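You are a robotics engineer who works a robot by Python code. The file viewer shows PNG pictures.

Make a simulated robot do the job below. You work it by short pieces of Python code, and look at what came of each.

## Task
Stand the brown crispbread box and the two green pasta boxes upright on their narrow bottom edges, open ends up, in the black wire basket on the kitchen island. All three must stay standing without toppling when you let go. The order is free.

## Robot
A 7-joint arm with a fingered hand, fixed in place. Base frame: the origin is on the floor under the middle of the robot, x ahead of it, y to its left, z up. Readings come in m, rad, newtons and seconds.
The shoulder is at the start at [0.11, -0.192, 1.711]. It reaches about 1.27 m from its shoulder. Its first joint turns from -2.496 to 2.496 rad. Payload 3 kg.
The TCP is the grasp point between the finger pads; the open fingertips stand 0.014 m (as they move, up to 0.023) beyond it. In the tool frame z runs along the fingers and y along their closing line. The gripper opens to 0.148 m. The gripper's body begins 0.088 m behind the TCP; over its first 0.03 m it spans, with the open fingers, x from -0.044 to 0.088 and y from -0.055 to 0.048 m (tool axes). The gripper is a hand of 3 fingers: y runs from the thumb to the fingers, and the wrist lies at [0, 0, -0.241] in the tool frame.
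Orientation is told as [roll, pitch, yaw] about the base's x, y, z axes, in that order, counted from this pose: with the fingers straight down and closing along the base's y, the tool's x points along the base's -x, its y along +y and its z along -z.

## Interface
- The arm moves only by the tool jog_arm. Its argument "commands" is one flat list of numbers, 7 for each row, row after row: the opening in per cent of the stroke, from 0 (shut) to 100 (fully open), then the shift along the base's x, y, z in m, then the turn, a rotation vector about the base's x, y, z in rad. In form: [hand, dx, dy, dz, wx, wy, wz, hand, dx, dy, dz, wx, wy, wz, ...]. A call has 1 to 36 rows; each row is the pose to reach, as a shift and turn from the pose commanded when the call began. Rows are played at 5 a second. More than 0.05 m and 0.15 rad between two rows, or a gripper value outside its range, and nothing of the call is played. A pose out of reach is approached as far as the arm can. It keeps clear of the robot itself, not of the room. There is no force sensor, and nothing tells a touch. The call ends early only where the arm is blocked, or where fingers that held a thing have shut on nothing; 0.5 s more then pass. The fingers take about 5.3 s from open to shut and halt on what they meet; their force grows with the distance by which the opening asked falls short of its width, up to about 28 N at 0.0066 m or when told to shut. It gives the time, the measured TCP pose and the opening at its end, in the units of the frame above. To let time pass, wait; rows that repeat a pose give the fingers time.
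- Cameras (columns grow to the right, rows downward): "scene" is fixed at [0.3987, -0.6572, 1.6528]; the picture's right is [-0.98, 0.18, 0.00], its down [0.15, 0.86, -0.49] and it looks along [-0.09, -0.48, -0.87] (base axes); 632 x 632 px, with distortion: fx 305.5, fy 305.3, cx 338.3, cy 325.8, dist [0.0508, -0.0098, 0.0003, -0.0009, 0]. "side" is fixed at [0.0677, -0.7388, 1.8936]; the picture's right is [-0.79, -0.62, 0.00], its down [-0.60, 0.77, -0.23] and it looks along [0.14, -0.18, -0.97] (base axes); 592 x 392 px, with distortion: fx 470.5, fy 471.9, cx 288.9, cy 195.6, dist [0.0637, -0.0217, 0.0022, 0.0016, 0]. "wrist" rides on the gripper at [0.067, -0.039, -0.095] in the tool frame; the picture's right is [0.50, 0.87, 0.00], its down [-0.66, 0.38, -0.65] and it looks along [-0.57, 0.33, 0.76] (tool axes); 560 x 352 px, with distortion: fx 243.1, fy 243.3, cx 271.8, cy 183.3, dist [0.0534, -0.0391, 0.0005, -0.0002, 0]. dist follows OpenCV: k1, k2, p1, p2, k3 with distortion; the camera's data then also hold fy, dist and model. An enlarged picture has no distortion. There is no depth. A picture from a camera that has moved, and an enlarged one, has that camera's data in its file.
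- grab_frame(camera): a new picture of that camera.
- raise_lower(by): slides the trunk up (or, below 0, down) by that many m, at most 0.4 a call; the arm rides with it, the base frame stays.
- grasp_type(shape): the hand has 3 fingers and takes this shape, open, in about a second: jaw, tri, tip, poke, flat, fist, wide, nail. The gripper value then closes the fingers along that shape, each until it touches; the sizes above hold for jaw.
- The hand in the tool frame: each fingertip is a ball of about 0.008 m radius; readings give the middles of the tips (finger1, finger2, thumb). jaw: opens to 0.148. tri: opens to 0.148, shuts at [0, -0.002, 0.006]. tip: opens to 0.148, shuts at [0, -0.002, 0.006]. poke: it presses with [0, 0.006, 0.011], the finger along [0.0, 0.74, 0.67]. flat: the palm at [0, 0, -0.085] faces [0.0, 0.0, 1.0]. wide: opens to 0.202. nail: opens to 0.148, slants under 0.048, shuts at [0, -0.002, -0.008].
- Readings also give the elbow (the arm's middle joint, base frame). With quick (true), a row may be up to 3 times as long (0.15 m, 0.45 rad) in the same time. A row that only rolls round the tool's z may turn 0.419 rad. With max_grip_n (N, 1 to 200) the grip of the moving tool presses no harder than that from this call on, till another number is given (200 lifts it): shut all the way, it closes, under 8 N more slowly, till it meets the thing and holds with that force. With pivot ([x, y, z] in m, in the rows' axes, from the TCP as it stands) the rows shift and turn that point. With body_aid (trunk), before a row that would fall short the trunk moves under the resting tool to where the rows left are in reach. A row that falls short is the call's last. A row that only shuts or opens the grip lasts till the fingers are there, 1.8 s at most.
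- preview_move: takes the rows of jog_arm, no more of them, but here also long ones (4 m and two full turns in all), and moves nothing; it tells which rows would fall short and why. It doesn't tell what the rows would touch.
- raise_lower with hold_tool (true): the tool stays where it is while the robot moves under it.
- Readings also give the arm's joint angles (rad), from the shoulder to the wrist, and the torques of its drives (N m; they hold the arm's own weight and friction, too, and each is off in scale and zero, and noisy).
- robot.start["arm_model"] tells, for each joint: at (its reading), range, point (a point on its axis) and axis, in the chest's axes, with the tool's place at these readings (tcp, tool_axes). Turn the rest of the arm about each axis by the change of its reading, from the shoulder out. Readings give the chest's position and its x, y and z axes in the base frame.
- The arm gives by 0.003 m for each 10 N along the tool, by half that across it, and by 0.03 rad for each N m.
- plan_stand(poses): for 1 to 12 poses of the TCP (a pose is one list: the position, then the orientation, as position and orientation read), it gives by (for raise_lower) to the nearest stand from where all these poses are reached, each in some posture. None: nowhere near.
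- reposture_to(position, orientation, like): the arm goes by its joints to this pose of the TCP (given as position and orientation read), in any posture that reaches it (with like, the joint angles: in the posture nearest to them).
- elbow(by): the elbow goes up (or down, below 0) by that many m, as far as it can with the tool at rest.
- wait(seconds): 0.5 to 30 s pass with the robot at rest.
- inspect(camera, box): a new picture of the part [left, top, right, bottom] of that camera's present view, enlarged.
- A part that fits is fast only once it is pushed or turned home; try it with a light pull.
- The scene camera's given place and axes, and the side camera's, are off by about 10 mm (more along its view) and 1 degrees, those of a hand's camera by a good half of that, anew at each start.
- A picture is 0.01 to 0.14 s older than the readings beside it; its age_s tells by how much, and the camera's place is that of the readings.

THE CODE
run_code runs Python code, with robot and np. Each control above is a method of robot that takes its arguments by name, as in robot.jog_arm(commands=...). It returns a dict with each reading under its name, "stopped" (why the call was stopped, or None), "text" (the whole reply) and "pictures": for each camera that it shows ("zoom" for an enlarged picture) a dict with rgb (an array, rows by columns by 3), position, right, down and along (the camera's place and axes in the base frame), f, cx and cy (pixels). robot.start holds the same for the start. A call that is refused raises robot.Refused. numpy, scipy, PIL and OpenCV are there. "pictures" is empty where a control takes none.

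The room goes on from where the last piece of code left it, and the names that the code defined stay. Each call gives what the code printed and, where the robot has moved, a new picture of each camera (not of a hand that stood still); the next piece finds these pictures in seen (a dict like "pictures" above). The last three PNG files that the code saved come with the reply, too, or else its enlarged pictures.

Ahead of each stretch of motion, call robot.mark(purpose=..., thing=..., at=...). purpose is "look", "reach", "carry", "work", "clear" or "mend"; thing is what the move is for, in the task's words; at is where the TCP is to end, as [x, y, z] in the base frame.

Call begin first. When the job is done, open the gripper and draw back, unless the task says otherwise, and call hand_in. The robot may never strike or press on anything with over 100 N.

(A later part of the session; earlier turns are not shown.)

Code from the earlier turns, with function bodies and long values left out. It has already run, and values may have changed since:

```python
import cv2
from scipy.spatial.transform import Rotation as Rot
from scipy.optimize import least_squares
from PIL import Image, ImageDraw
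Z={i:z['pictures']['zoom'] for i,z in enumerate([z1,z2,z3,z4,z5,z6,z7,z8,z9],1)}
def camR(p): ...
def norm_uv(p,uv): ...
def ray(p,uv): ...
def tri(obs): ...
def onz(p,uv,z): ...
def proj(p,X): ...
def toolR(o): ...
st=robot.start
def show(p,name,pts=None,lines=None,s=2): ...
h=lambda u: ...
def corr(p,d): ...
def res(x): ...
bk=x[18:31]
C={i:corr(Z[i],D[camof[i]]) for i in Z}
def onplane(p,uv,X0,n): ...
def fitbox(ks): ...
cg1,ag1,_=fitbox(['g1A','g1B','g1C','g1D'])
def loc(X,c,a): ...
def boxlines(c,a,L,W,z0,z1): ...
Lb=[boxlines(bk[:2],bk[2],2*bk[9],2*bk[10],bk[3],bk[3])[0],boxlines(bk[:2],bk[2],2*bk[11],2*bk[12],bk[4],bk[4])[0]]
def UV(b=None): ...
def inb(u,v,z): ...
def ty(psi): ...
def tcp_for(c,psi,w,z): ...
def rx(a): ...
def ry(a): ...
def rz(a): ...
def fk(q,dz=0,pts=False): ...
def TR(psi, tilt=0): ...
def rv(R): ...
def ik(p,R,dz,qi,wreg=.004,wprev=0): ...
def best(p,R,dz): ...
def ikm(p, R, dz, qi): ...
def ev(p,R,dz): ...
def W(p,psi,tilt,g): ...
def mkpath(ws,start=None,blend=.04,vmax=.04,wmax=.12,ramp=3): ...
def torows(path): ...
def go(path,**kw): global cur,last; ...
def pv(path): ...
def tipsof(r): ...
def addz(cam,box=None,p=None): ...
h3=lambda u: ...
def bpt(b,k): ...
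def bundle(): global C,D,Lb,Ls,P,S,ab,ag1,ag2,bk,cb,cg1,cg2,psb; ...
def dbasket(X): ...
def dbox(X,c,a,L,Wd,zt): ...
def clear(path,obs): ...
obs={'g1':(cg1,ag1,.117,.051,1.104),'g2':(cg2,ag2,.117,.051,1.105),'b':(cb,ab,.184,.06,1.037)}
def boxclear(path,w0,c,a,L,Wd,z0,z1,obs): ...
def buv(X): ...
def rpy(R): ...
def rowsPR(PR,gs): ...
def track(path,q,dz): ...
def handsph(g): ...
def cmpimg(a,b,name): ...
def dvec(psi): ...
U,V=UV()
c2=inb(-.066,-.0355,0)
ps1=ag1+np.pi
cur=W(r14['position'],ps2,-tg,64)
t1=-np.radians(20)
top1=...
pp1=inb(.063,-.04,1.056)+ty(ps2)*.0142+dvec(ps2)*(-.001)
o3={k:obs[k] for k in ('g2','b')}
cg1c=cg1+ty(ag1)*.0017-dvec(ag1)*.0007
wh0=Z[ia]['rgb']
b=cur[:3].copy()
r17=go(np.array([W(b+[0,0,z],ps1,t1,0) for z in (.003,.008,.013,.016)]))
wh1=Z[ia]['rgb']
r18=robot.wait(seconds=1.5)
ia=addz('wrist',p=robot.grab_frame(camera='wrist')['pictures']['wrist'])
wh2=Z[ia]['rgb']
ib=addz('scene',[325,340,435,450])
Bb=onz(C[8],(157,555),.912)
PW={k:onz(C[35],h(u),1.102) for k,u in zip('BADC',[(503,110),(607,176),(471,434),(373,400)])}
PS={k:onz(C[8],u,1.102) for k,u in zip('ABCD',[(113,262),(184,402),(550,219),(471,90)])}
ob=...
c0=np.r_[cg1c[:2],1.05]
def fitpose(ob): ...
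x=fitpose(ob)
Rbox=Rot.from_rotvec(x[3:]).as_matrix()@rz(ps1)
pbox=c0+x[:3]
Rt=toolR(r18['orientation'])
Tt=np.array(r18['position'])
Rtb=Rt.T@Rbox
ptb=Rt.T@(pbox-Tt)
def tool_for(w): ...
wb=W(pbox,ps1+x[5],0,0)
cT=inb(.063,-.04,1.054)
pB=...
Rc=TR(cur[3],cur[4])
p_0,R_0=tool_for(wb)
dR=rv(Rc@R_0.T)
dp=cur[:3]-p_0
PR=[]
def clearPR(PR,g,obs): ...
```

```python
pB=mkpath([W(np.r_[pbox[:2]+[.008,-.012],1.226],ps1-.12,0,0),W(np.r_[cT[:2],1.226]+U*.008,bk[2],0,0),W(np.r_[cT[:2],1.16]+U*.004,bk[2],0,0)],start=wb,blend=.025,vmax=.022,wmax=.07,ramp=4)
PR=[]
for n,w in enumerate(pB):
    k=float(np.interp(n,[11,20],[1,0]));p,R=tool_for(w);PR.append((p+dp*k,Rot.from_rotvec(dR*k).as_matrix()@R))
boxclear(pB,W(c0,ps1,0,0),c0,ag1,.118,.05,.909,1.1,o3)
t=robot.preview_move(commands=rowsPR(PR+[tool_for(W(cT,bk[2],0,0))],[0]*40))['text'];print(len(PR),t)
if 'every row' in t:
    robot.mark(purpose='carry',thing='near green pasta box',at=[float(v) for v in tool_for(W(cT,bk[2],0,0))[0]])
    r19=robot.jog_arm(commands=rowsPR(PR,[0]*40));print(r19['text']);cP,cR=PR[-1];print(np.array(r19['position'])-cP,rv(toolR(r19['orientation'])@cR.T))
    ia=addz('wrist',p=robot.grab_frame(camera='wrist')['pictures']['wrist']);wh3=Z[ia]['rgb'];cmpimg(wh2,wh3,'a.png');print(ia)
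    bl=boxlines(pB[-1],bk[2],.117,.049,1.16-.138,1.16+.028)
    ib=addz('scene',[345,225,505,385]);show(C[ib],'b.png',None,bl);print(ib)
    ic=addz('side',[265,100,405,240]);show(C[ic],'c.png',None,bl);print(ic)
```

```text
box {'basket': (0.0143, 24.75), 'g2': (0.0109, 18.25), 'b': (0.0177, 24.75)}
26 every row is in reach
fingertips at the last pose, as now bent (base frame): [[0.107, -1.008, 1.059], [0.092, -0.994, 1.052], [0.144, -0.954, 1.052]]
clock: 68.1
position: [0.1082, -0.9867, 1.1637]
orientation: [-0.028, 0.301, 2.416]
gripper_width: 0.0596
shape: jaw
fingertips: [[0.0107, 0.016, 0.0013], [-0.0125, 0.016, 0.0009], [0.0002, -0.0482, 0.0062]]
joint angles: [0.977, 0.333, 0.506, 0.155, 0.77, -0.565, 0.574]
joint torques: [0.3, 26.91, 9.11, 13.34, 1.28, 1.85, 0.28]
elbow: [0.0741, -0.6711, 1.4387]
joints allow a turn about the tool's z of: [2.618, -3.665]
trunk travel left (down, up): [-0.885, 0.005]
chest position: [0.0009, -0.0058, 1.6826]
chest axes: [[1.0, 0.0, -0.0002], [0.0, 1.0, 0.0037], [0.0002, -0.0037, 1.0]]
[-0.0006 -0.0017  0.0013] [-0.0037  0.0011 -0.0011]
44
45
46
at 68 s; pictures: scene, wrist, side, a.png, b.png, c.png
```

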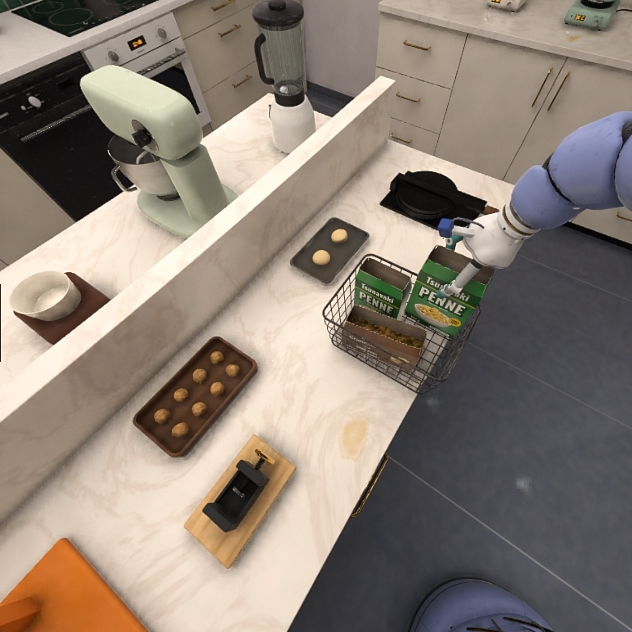

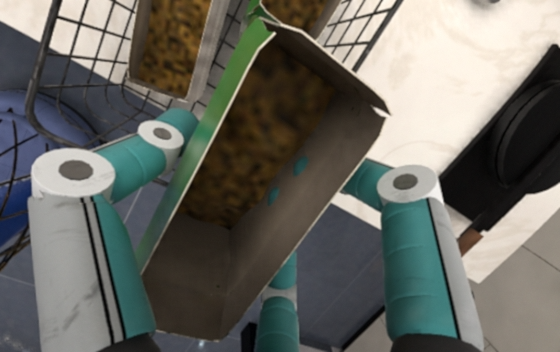

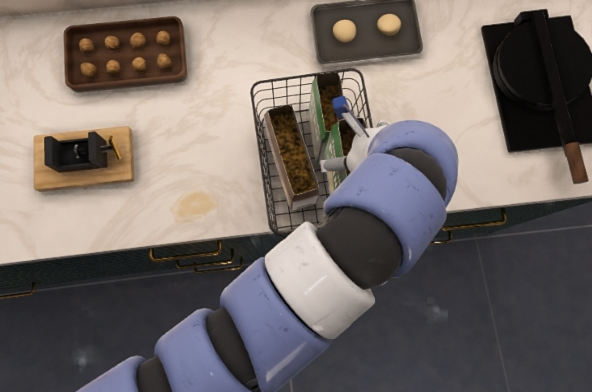

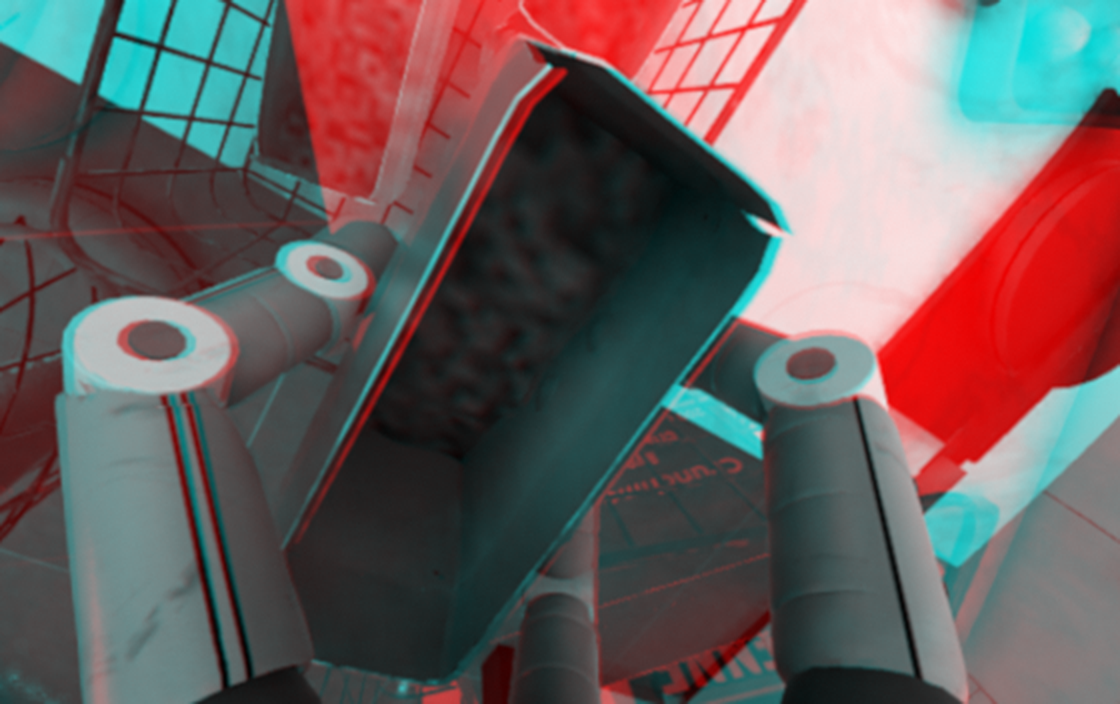

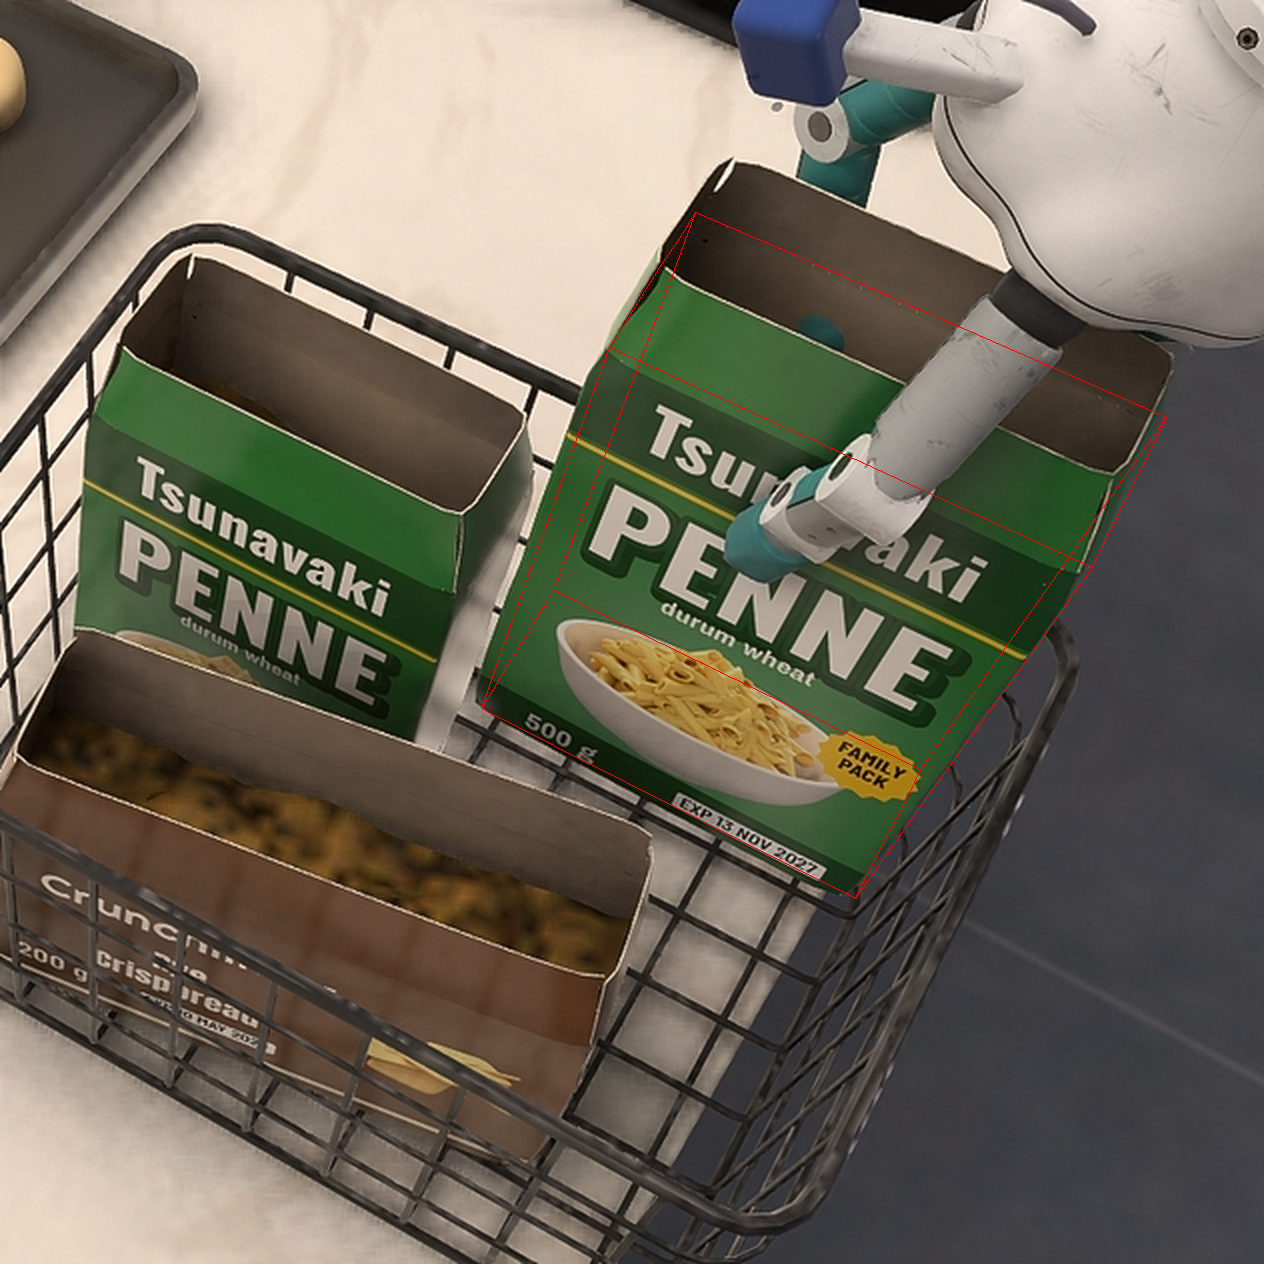

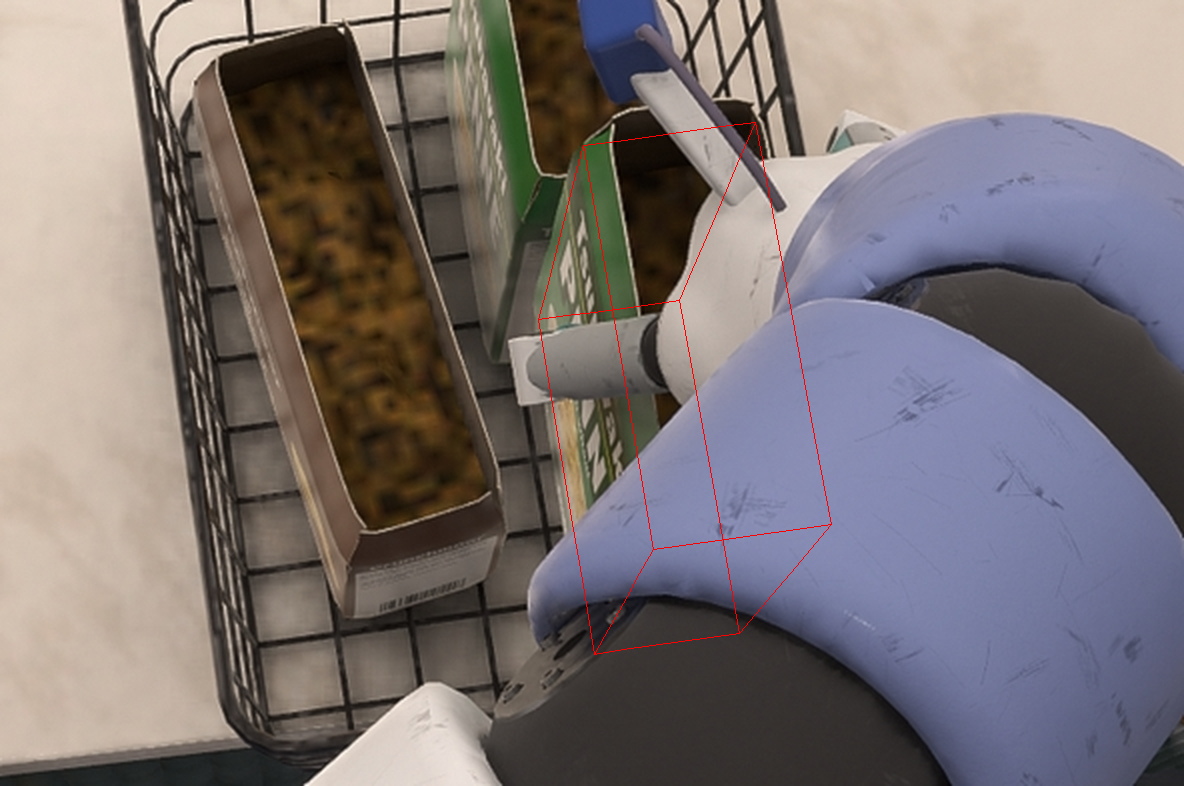

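```python
def rowsC(PR,gs):
    o=[]
    for (p,R),g in zip(PR,gs): o+=[float(g),*map(float,p-cP),*map(float,Rot.from_matrix(R@cR.T).as_rotvec())]
    return o
cT=inb(.0635,-.0385,1.0535);pT,RT=tool_for(W(cT,bk[2],0,0))
robot.mark(purpose='carry',thing='near green pasta box',at=[float(v) for v in pT])
PR=[(cP+(pT-cP)*s,RT) for s in (.05,.15,.3,.47,.63,.77,.87,.94,.98,1)]
r20=robot.jog_arm(commands=rowsC(PR,[0]*20));print(r20['text']);cP,cR=PR[-1];print(np.array(r20['position'])-cP)
ia=addz('wrist',p=robot.grab_frame(camera='wrist')['pictures']['wrist']);wh4=Z[ia]['rgb'];cmpimg(wh3,wh4,'a.png')
bl=boxlines(cT,bk[2],.117,.049,.916,1.082)
ib=addz('scene',[335,245,495,405]);show(C[ib],'b.png',None,bl);print(ib)
```

```text
clock: 70.4
position: [0.1122, -0.9869, 1.0553]
orientation: [-0.032, 0.303, 2.416]
gripper_width: 0.0594
shape: jaw
fingertips: [[0.0107, 0.016, 0.0013], [-0.0131, 0.0151, 0.0013], [-0.0005, -0.0491, 0.0059]]
joint angles: [1.058, 0.34, 0.408, 0.093, 0.67, -0.478, 0.464]
joint torques: [1.15, 20.33, 8.7, 11.23, 0.76, 1.37, 0.2]
elbow: [0.0866, -0.6805, 1.391]
joints allow a turn about the tool's z of: [2.793, -3.491]
trunk travel left (down, up): [-0.885, 0.005]
chest position: [0.001, -0.0053, 1.6827]
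chest axes: [[1.0, 0.0001, -0.0002], [-0.0001, 1.0, 0.0034], [0.0002, -0.0034, 1.0]]
[-0.0002 -0.0006 -0.0006]
48
at 70 s; pictures: scene, wrist, side, a.png, b.png
```

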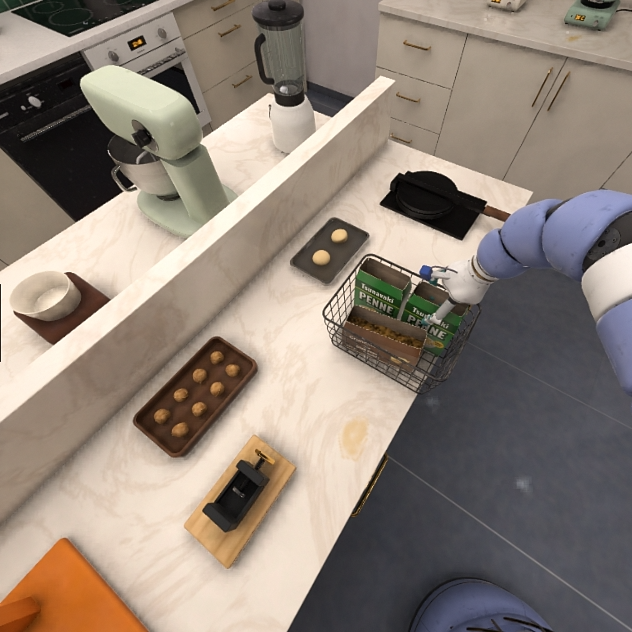

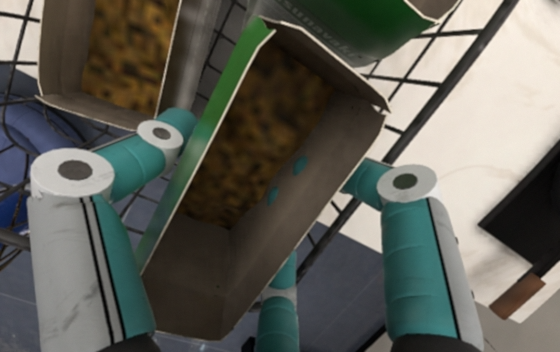

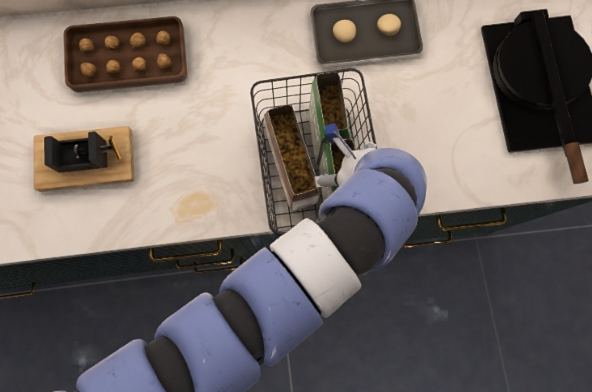

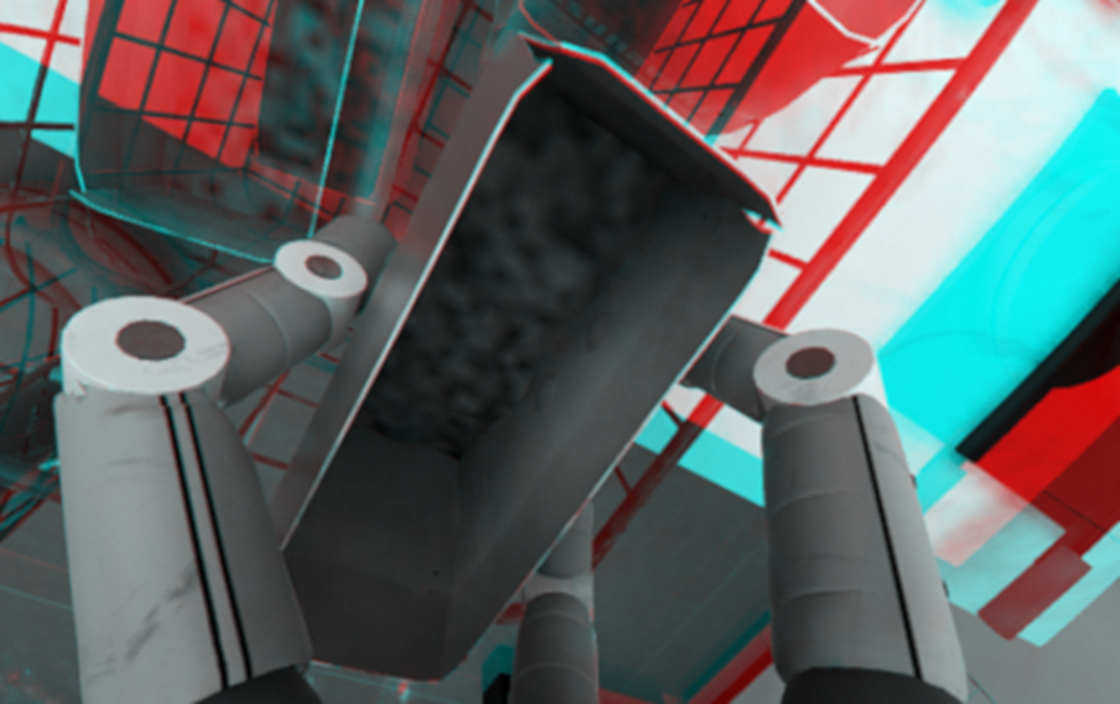

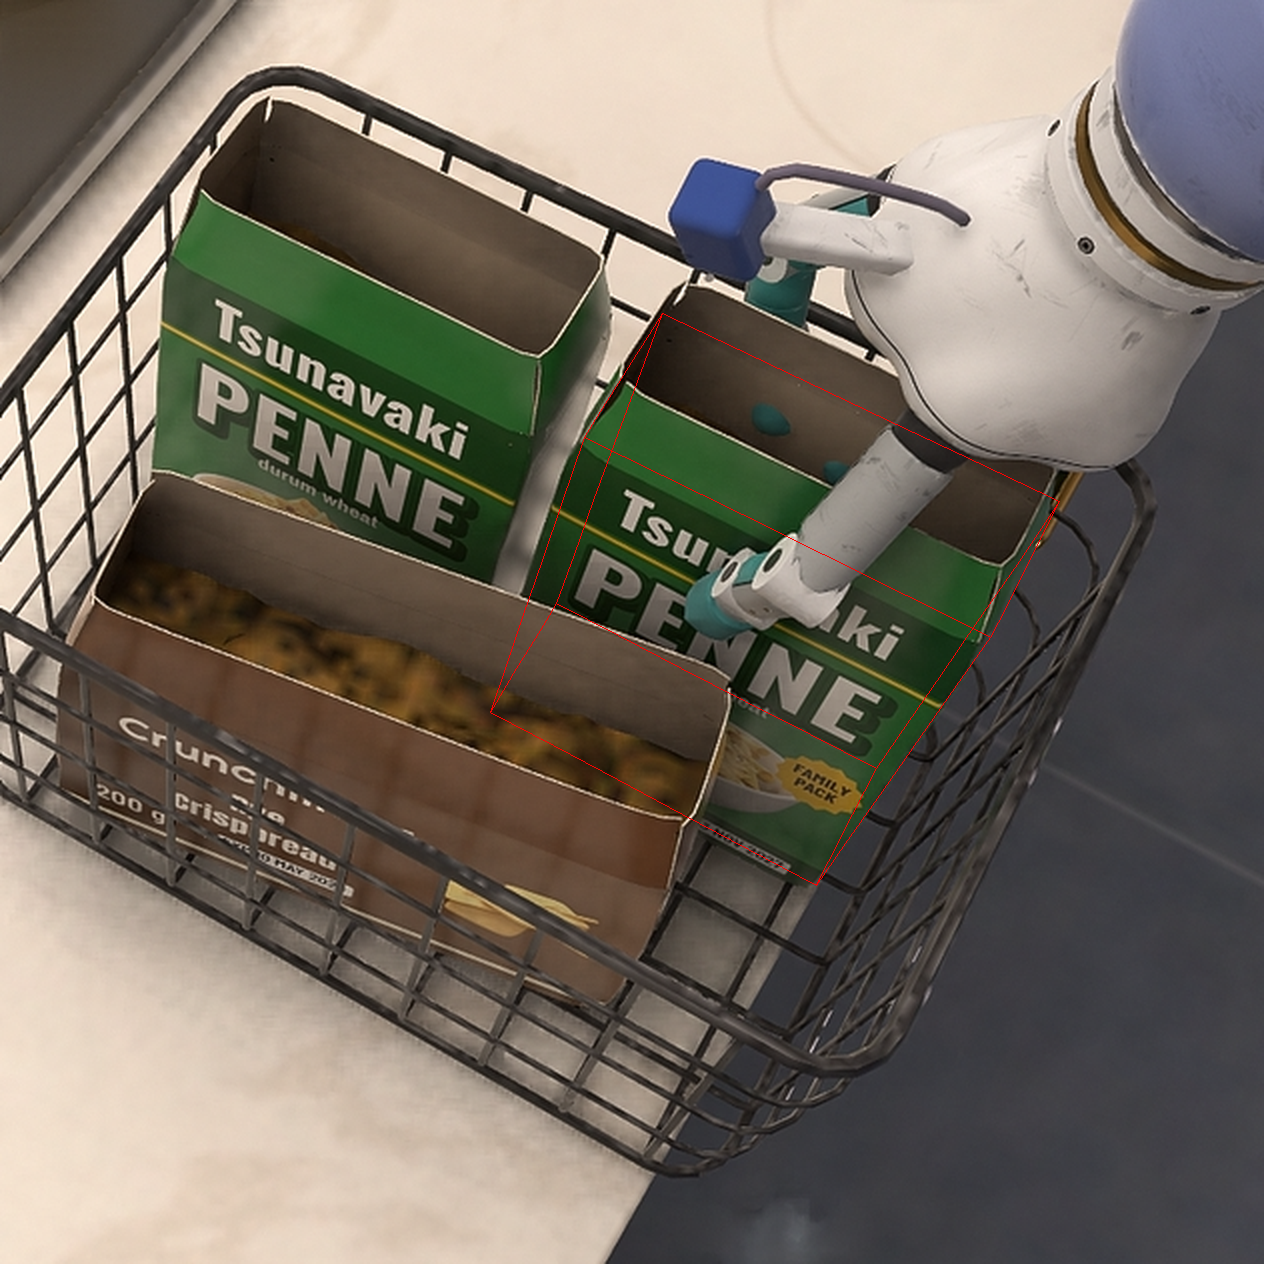

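```python
pS=cP+[0,0,-.001]
pEnd=np.array([.045,-.94,1.24])
robot.mark(purpose='clear',thing='near green pasta box',at=[float(v) for v in pEnd])
r21=robot.jog_arm(commands=rowsC([(pS,cR),(pS,cR)],[0,62]));print(r21['text']);cP=pS
ib=addz('scene',[335,245,495,405]);show(C[ib],'b.png',None,bl);print(ib)
```

```text
clock: 72.6
position: [0.1136, -0.9861, 1.0541]
orientation: [-0.032, 0.303, 2.415]
gripper_width: 0.0928
shape: jaw
fingertips: [[0.0475, 0.0265, 0.0063], [-0.0463, 0.0271, 0.0068], [-0.0005, -0.0541, 0.0064]]
joint angles: [1.058, 0.342, 0.405, 0.091, 0.668, -0.476, 0.464]
joint torques: [-0.2, 19.14, 5.85, 5.47, 0.84, 0.38, 0.29]
elbow: [0.0888, -0.6821, 1.3934]
joints allow a turn about the tool's z of: [2.793, -3.491]
trunk travel left (down, up): [-0.885, 0.005]
chest position: [0.0005, -0.0053, 1.6833]
chest axes: [[1.0, 0.0, -0.0001], [0.0, 1.0, 0.0033], [0.0001, -0.0033, 1.0]]
49
at 73 s; pictures: scene, wrist, side, b.png
```

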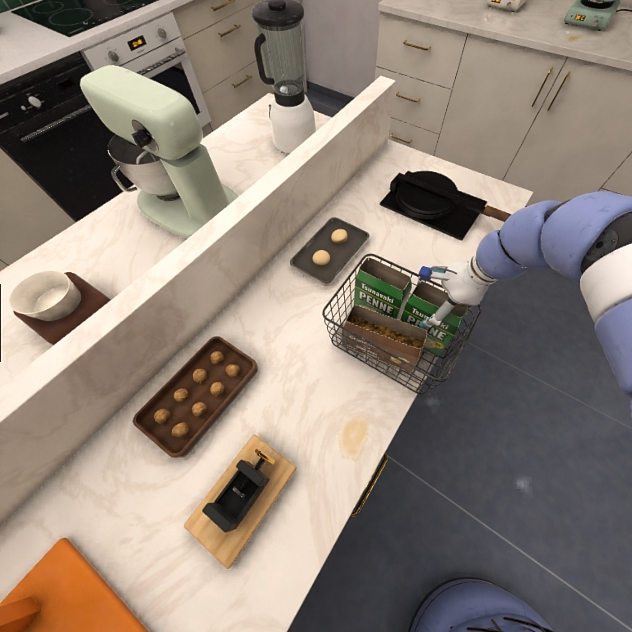

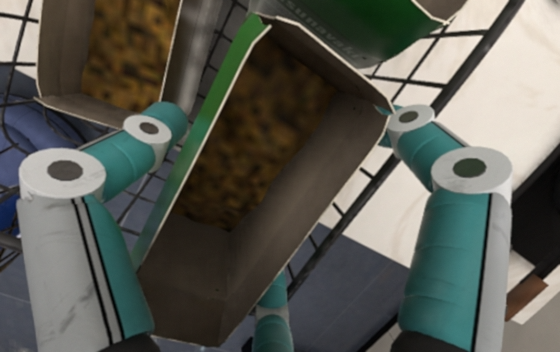

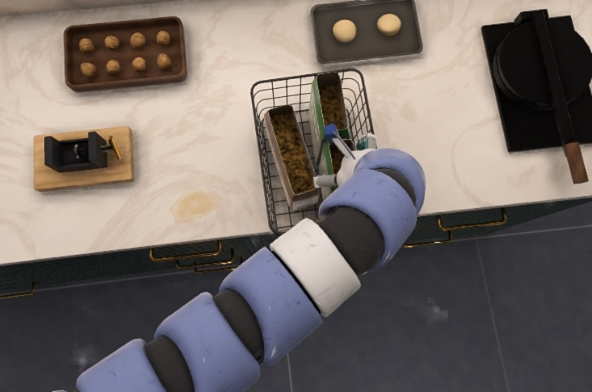

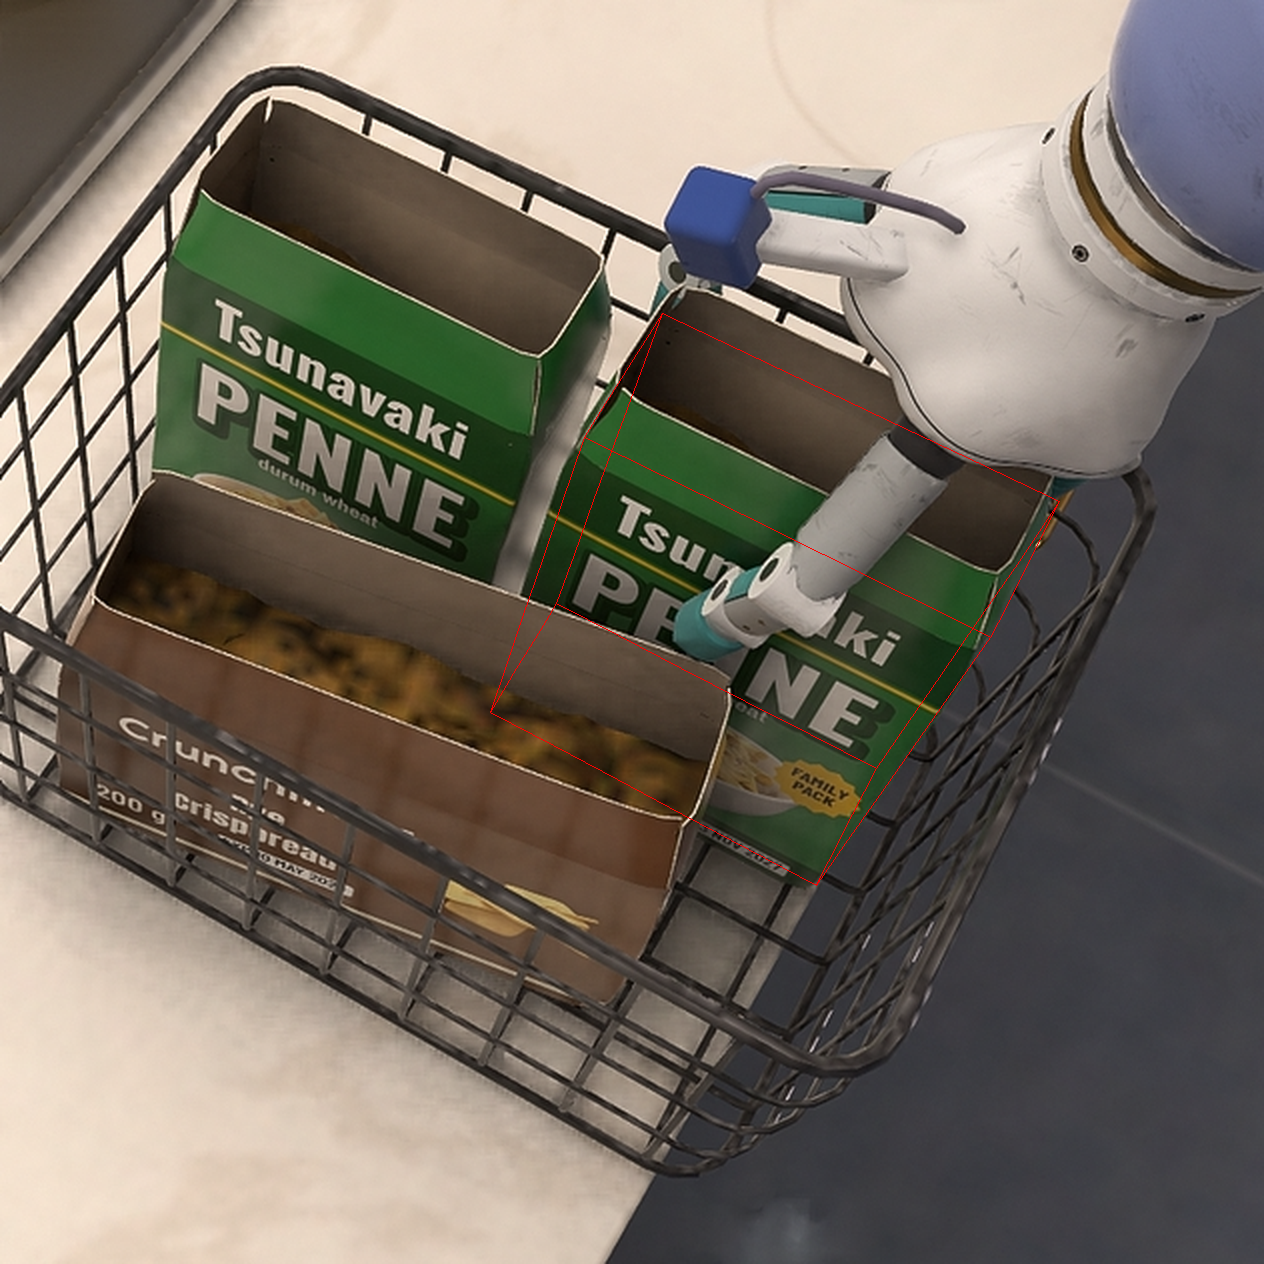

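```python
obs['g1']=(inb(.0625,-.036,0),bk[2],.117,.05,1.107)
s0=W(cP,0,0,62)
pE=mkpath([W(cP+V*.004+[0,0,.02],0,0,68),W(cP+V*.004+[0,0,.11],0,-.03,86),W(pEnd,0,-.22,100)],start=s0,blend=[.008,.04],vmax=.025,ramp=3)
PR=[(w[:3],Rot.from_rotvec(-ty(bk[2])*w[4]).as_matrix()@cR) for w in pE]
for pr,w in list(zip(PR,pE))[:6]: clearPR([pr],w[5],obs)
t=robot.preview_move(commands=rowsC(PR,pE[:,5]))['text'];print(len(PR),t)
if 'every row' in t:
    robot.mark(purpose='clear',thing='near green pasta box',at=[float(v) for v in pEnd])
    r22=robot.jog_arm(commands=rowsC(PR,pE[:,5]));print(r22['text']);cP,cR=PR[-1]
    ib=addz('scene',[315,240,490,405]);show(C[ib],'b.png',None,Lb+boxlines(obs['g1'][0],bk[2],.117,.049,.916,1.082)+boxlines(c2,bk[2],.117,.049,.916,1.082));print(ib)
    s1=robot.grab_frame(camera='scene')['pictures']['scene']['rgb'];s_0=st['pictures']['scene']['rgb']
    g=lambda x:cv2.cvtColor(x,cv2.COLOR_RGB2GRAY)
    Image.fromarray(np.dstack([g(s_0),g(s1),g(s1)])).save('a.png')
```

```text
{'basket': (0.0102, 0, 150, -0.015), 'g1': (0.0042, 0, 270, -0.015), 'g2': (0.017, 0, 30, 0.006), 'b': (0.0101, 0, 270, 0.006)}
{'basket': (0.0131, 0, 150, -0.004), 'g1': (0.0093, 0, 270, -0.004), 'g2': (0.0153, 0, 30, 0.006), 'b': (0.022, 0, 270, 0.006)}
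{'basket': (0.0168, 0, 150, 0.006), 'g1': (0.0135, 0, 150, -0.004), 'g2': (0.0202, 0, 30, 0.006), 'b': (0.0418, 0, 270, 0.006)}
{'basket': (0.0313, 0, 150, 0.006), 'g1': (0.0178, 0, 150, 0.006), 'g2': (0.0277, 0, 30, 0.006), 'b': (0.0649, 0, 270, 0.006)}
{'basket': (0.05, 0, 150, 0.006), 'g1': (0.0234, 0, 150, 0.006), 'g2': (0.0462, 0, 30, 0.006), 'b': (0.088, 0, 270, 0.006)}
{'basket': (0.0685, 0, 150, 0.006), 'g1': (0.0356, 0, 150, 0.006), 'g2': (0.0693, 0, 30, 0.006), 'b': (0.1101, 0, 270, 0.006)}
12 every row is in reach
fingertips at the last pose, as now bent (base frame): [[0.061, -0.99, 1.258], [0.0, -0.936, 1.212], [0.083, -0.901, 1.236]]
clock: 75.7
position: [0.0449, -0.9387, 1.243]
orientation: [-0.027, 0.518, 2.416]
gripper_width: 0.1467
shape: jaw
fingertips: [[0.0715, 0.0408, 0.0063], [-0.0708, 0.041, 0.0057], [-0.0003, -0.0819, 0.0069]]
joint angles: [1.347, 0.25, 0.515, 0.314, 1.274, -0.6, 0.792]
joint torques: [-0.13, 16.51, 6.96, 3.81, 1.09, 0.71, 0.3]
elbow: [-0.0701, -0.5912, 1.4198]
joints allow a turn about the tool's z of: [2.269, -3.84]
trunk travel left (down, up): [-0.885, 0.005]
chest position: [-0.0001, -0.0051, 1.684]
chest axes: [[1.0, 0.0, 0.0004], [0.0, 1.0, 0.003], [-0.0004, -0.003, 1.0]]
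50
at 76 s; pictures: scene, wrist, side, b.png, a.png
```

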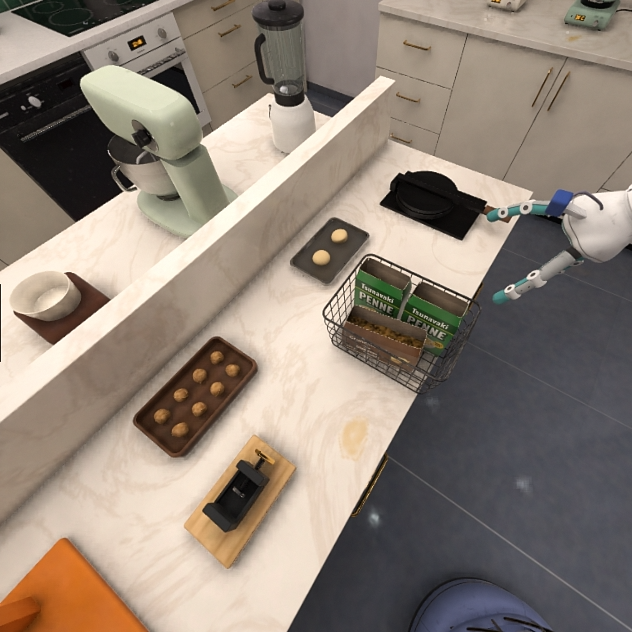

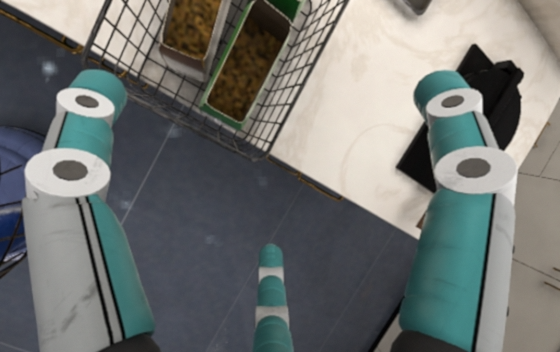

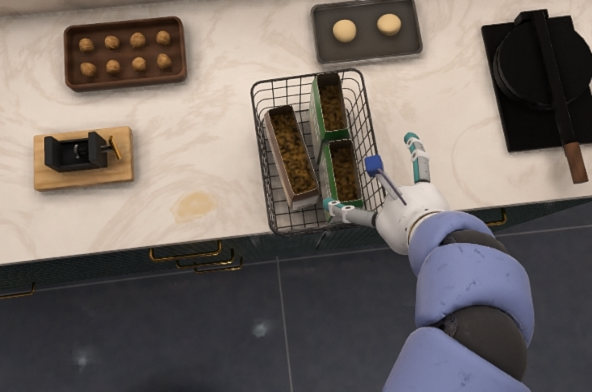

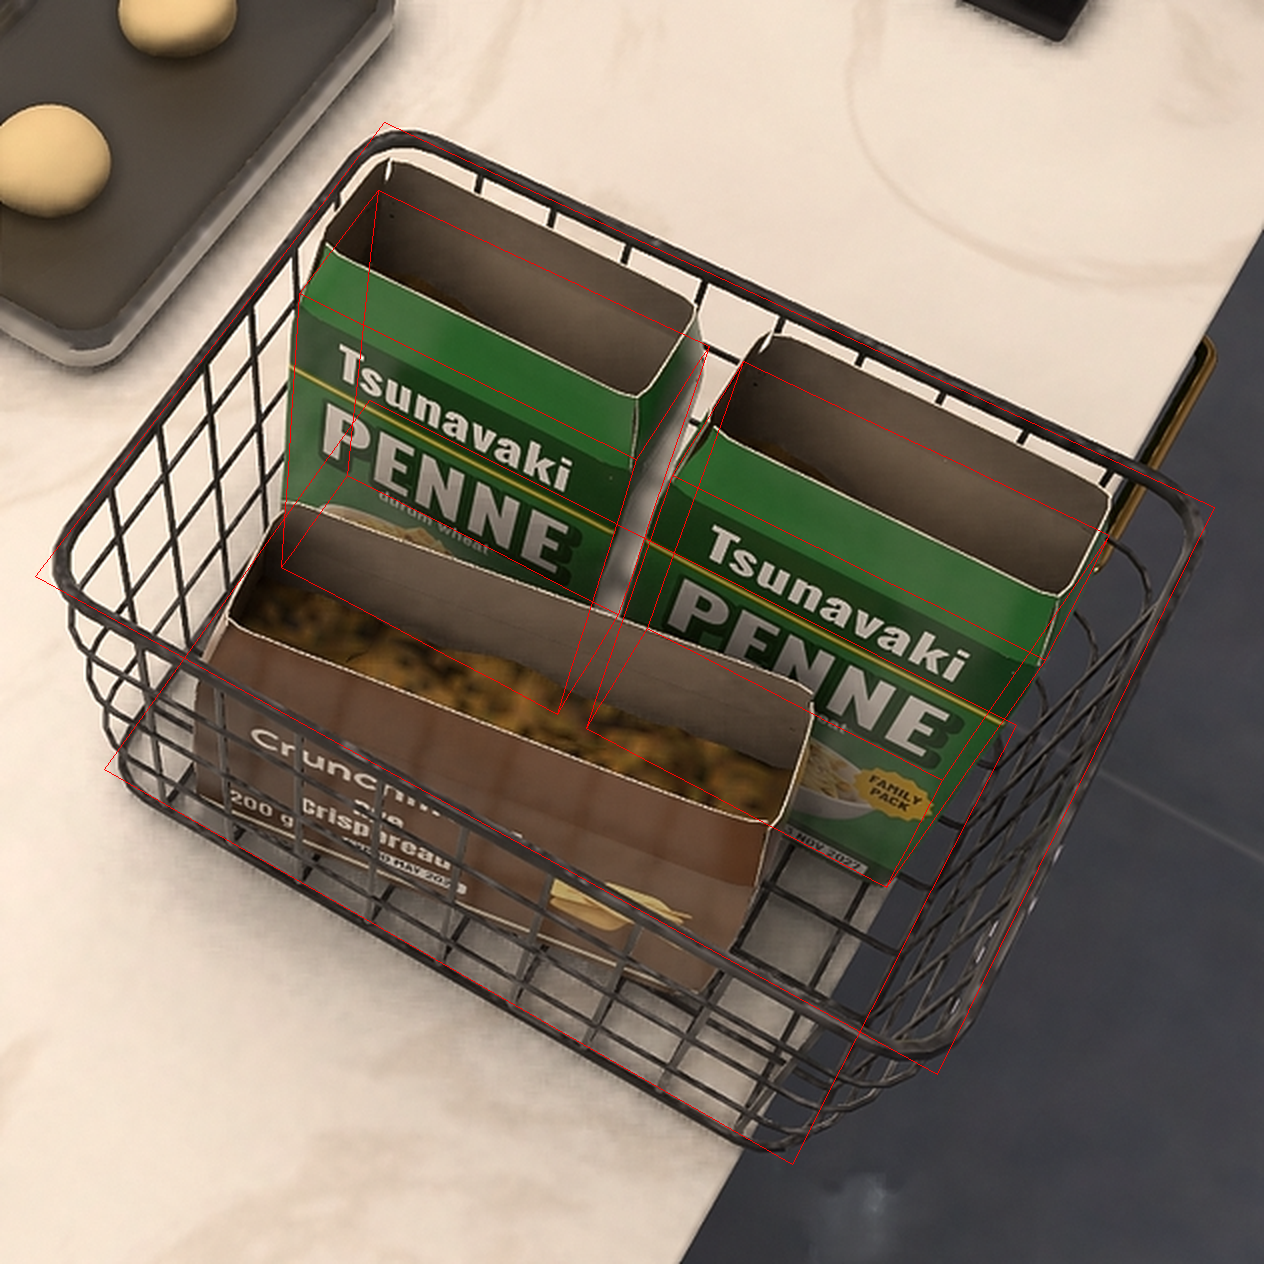

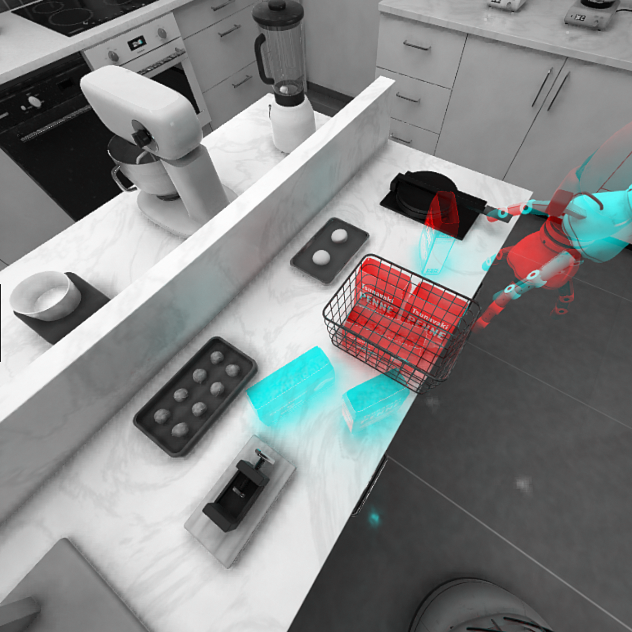

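Request:
hand_in()

```text
Handed in.
```

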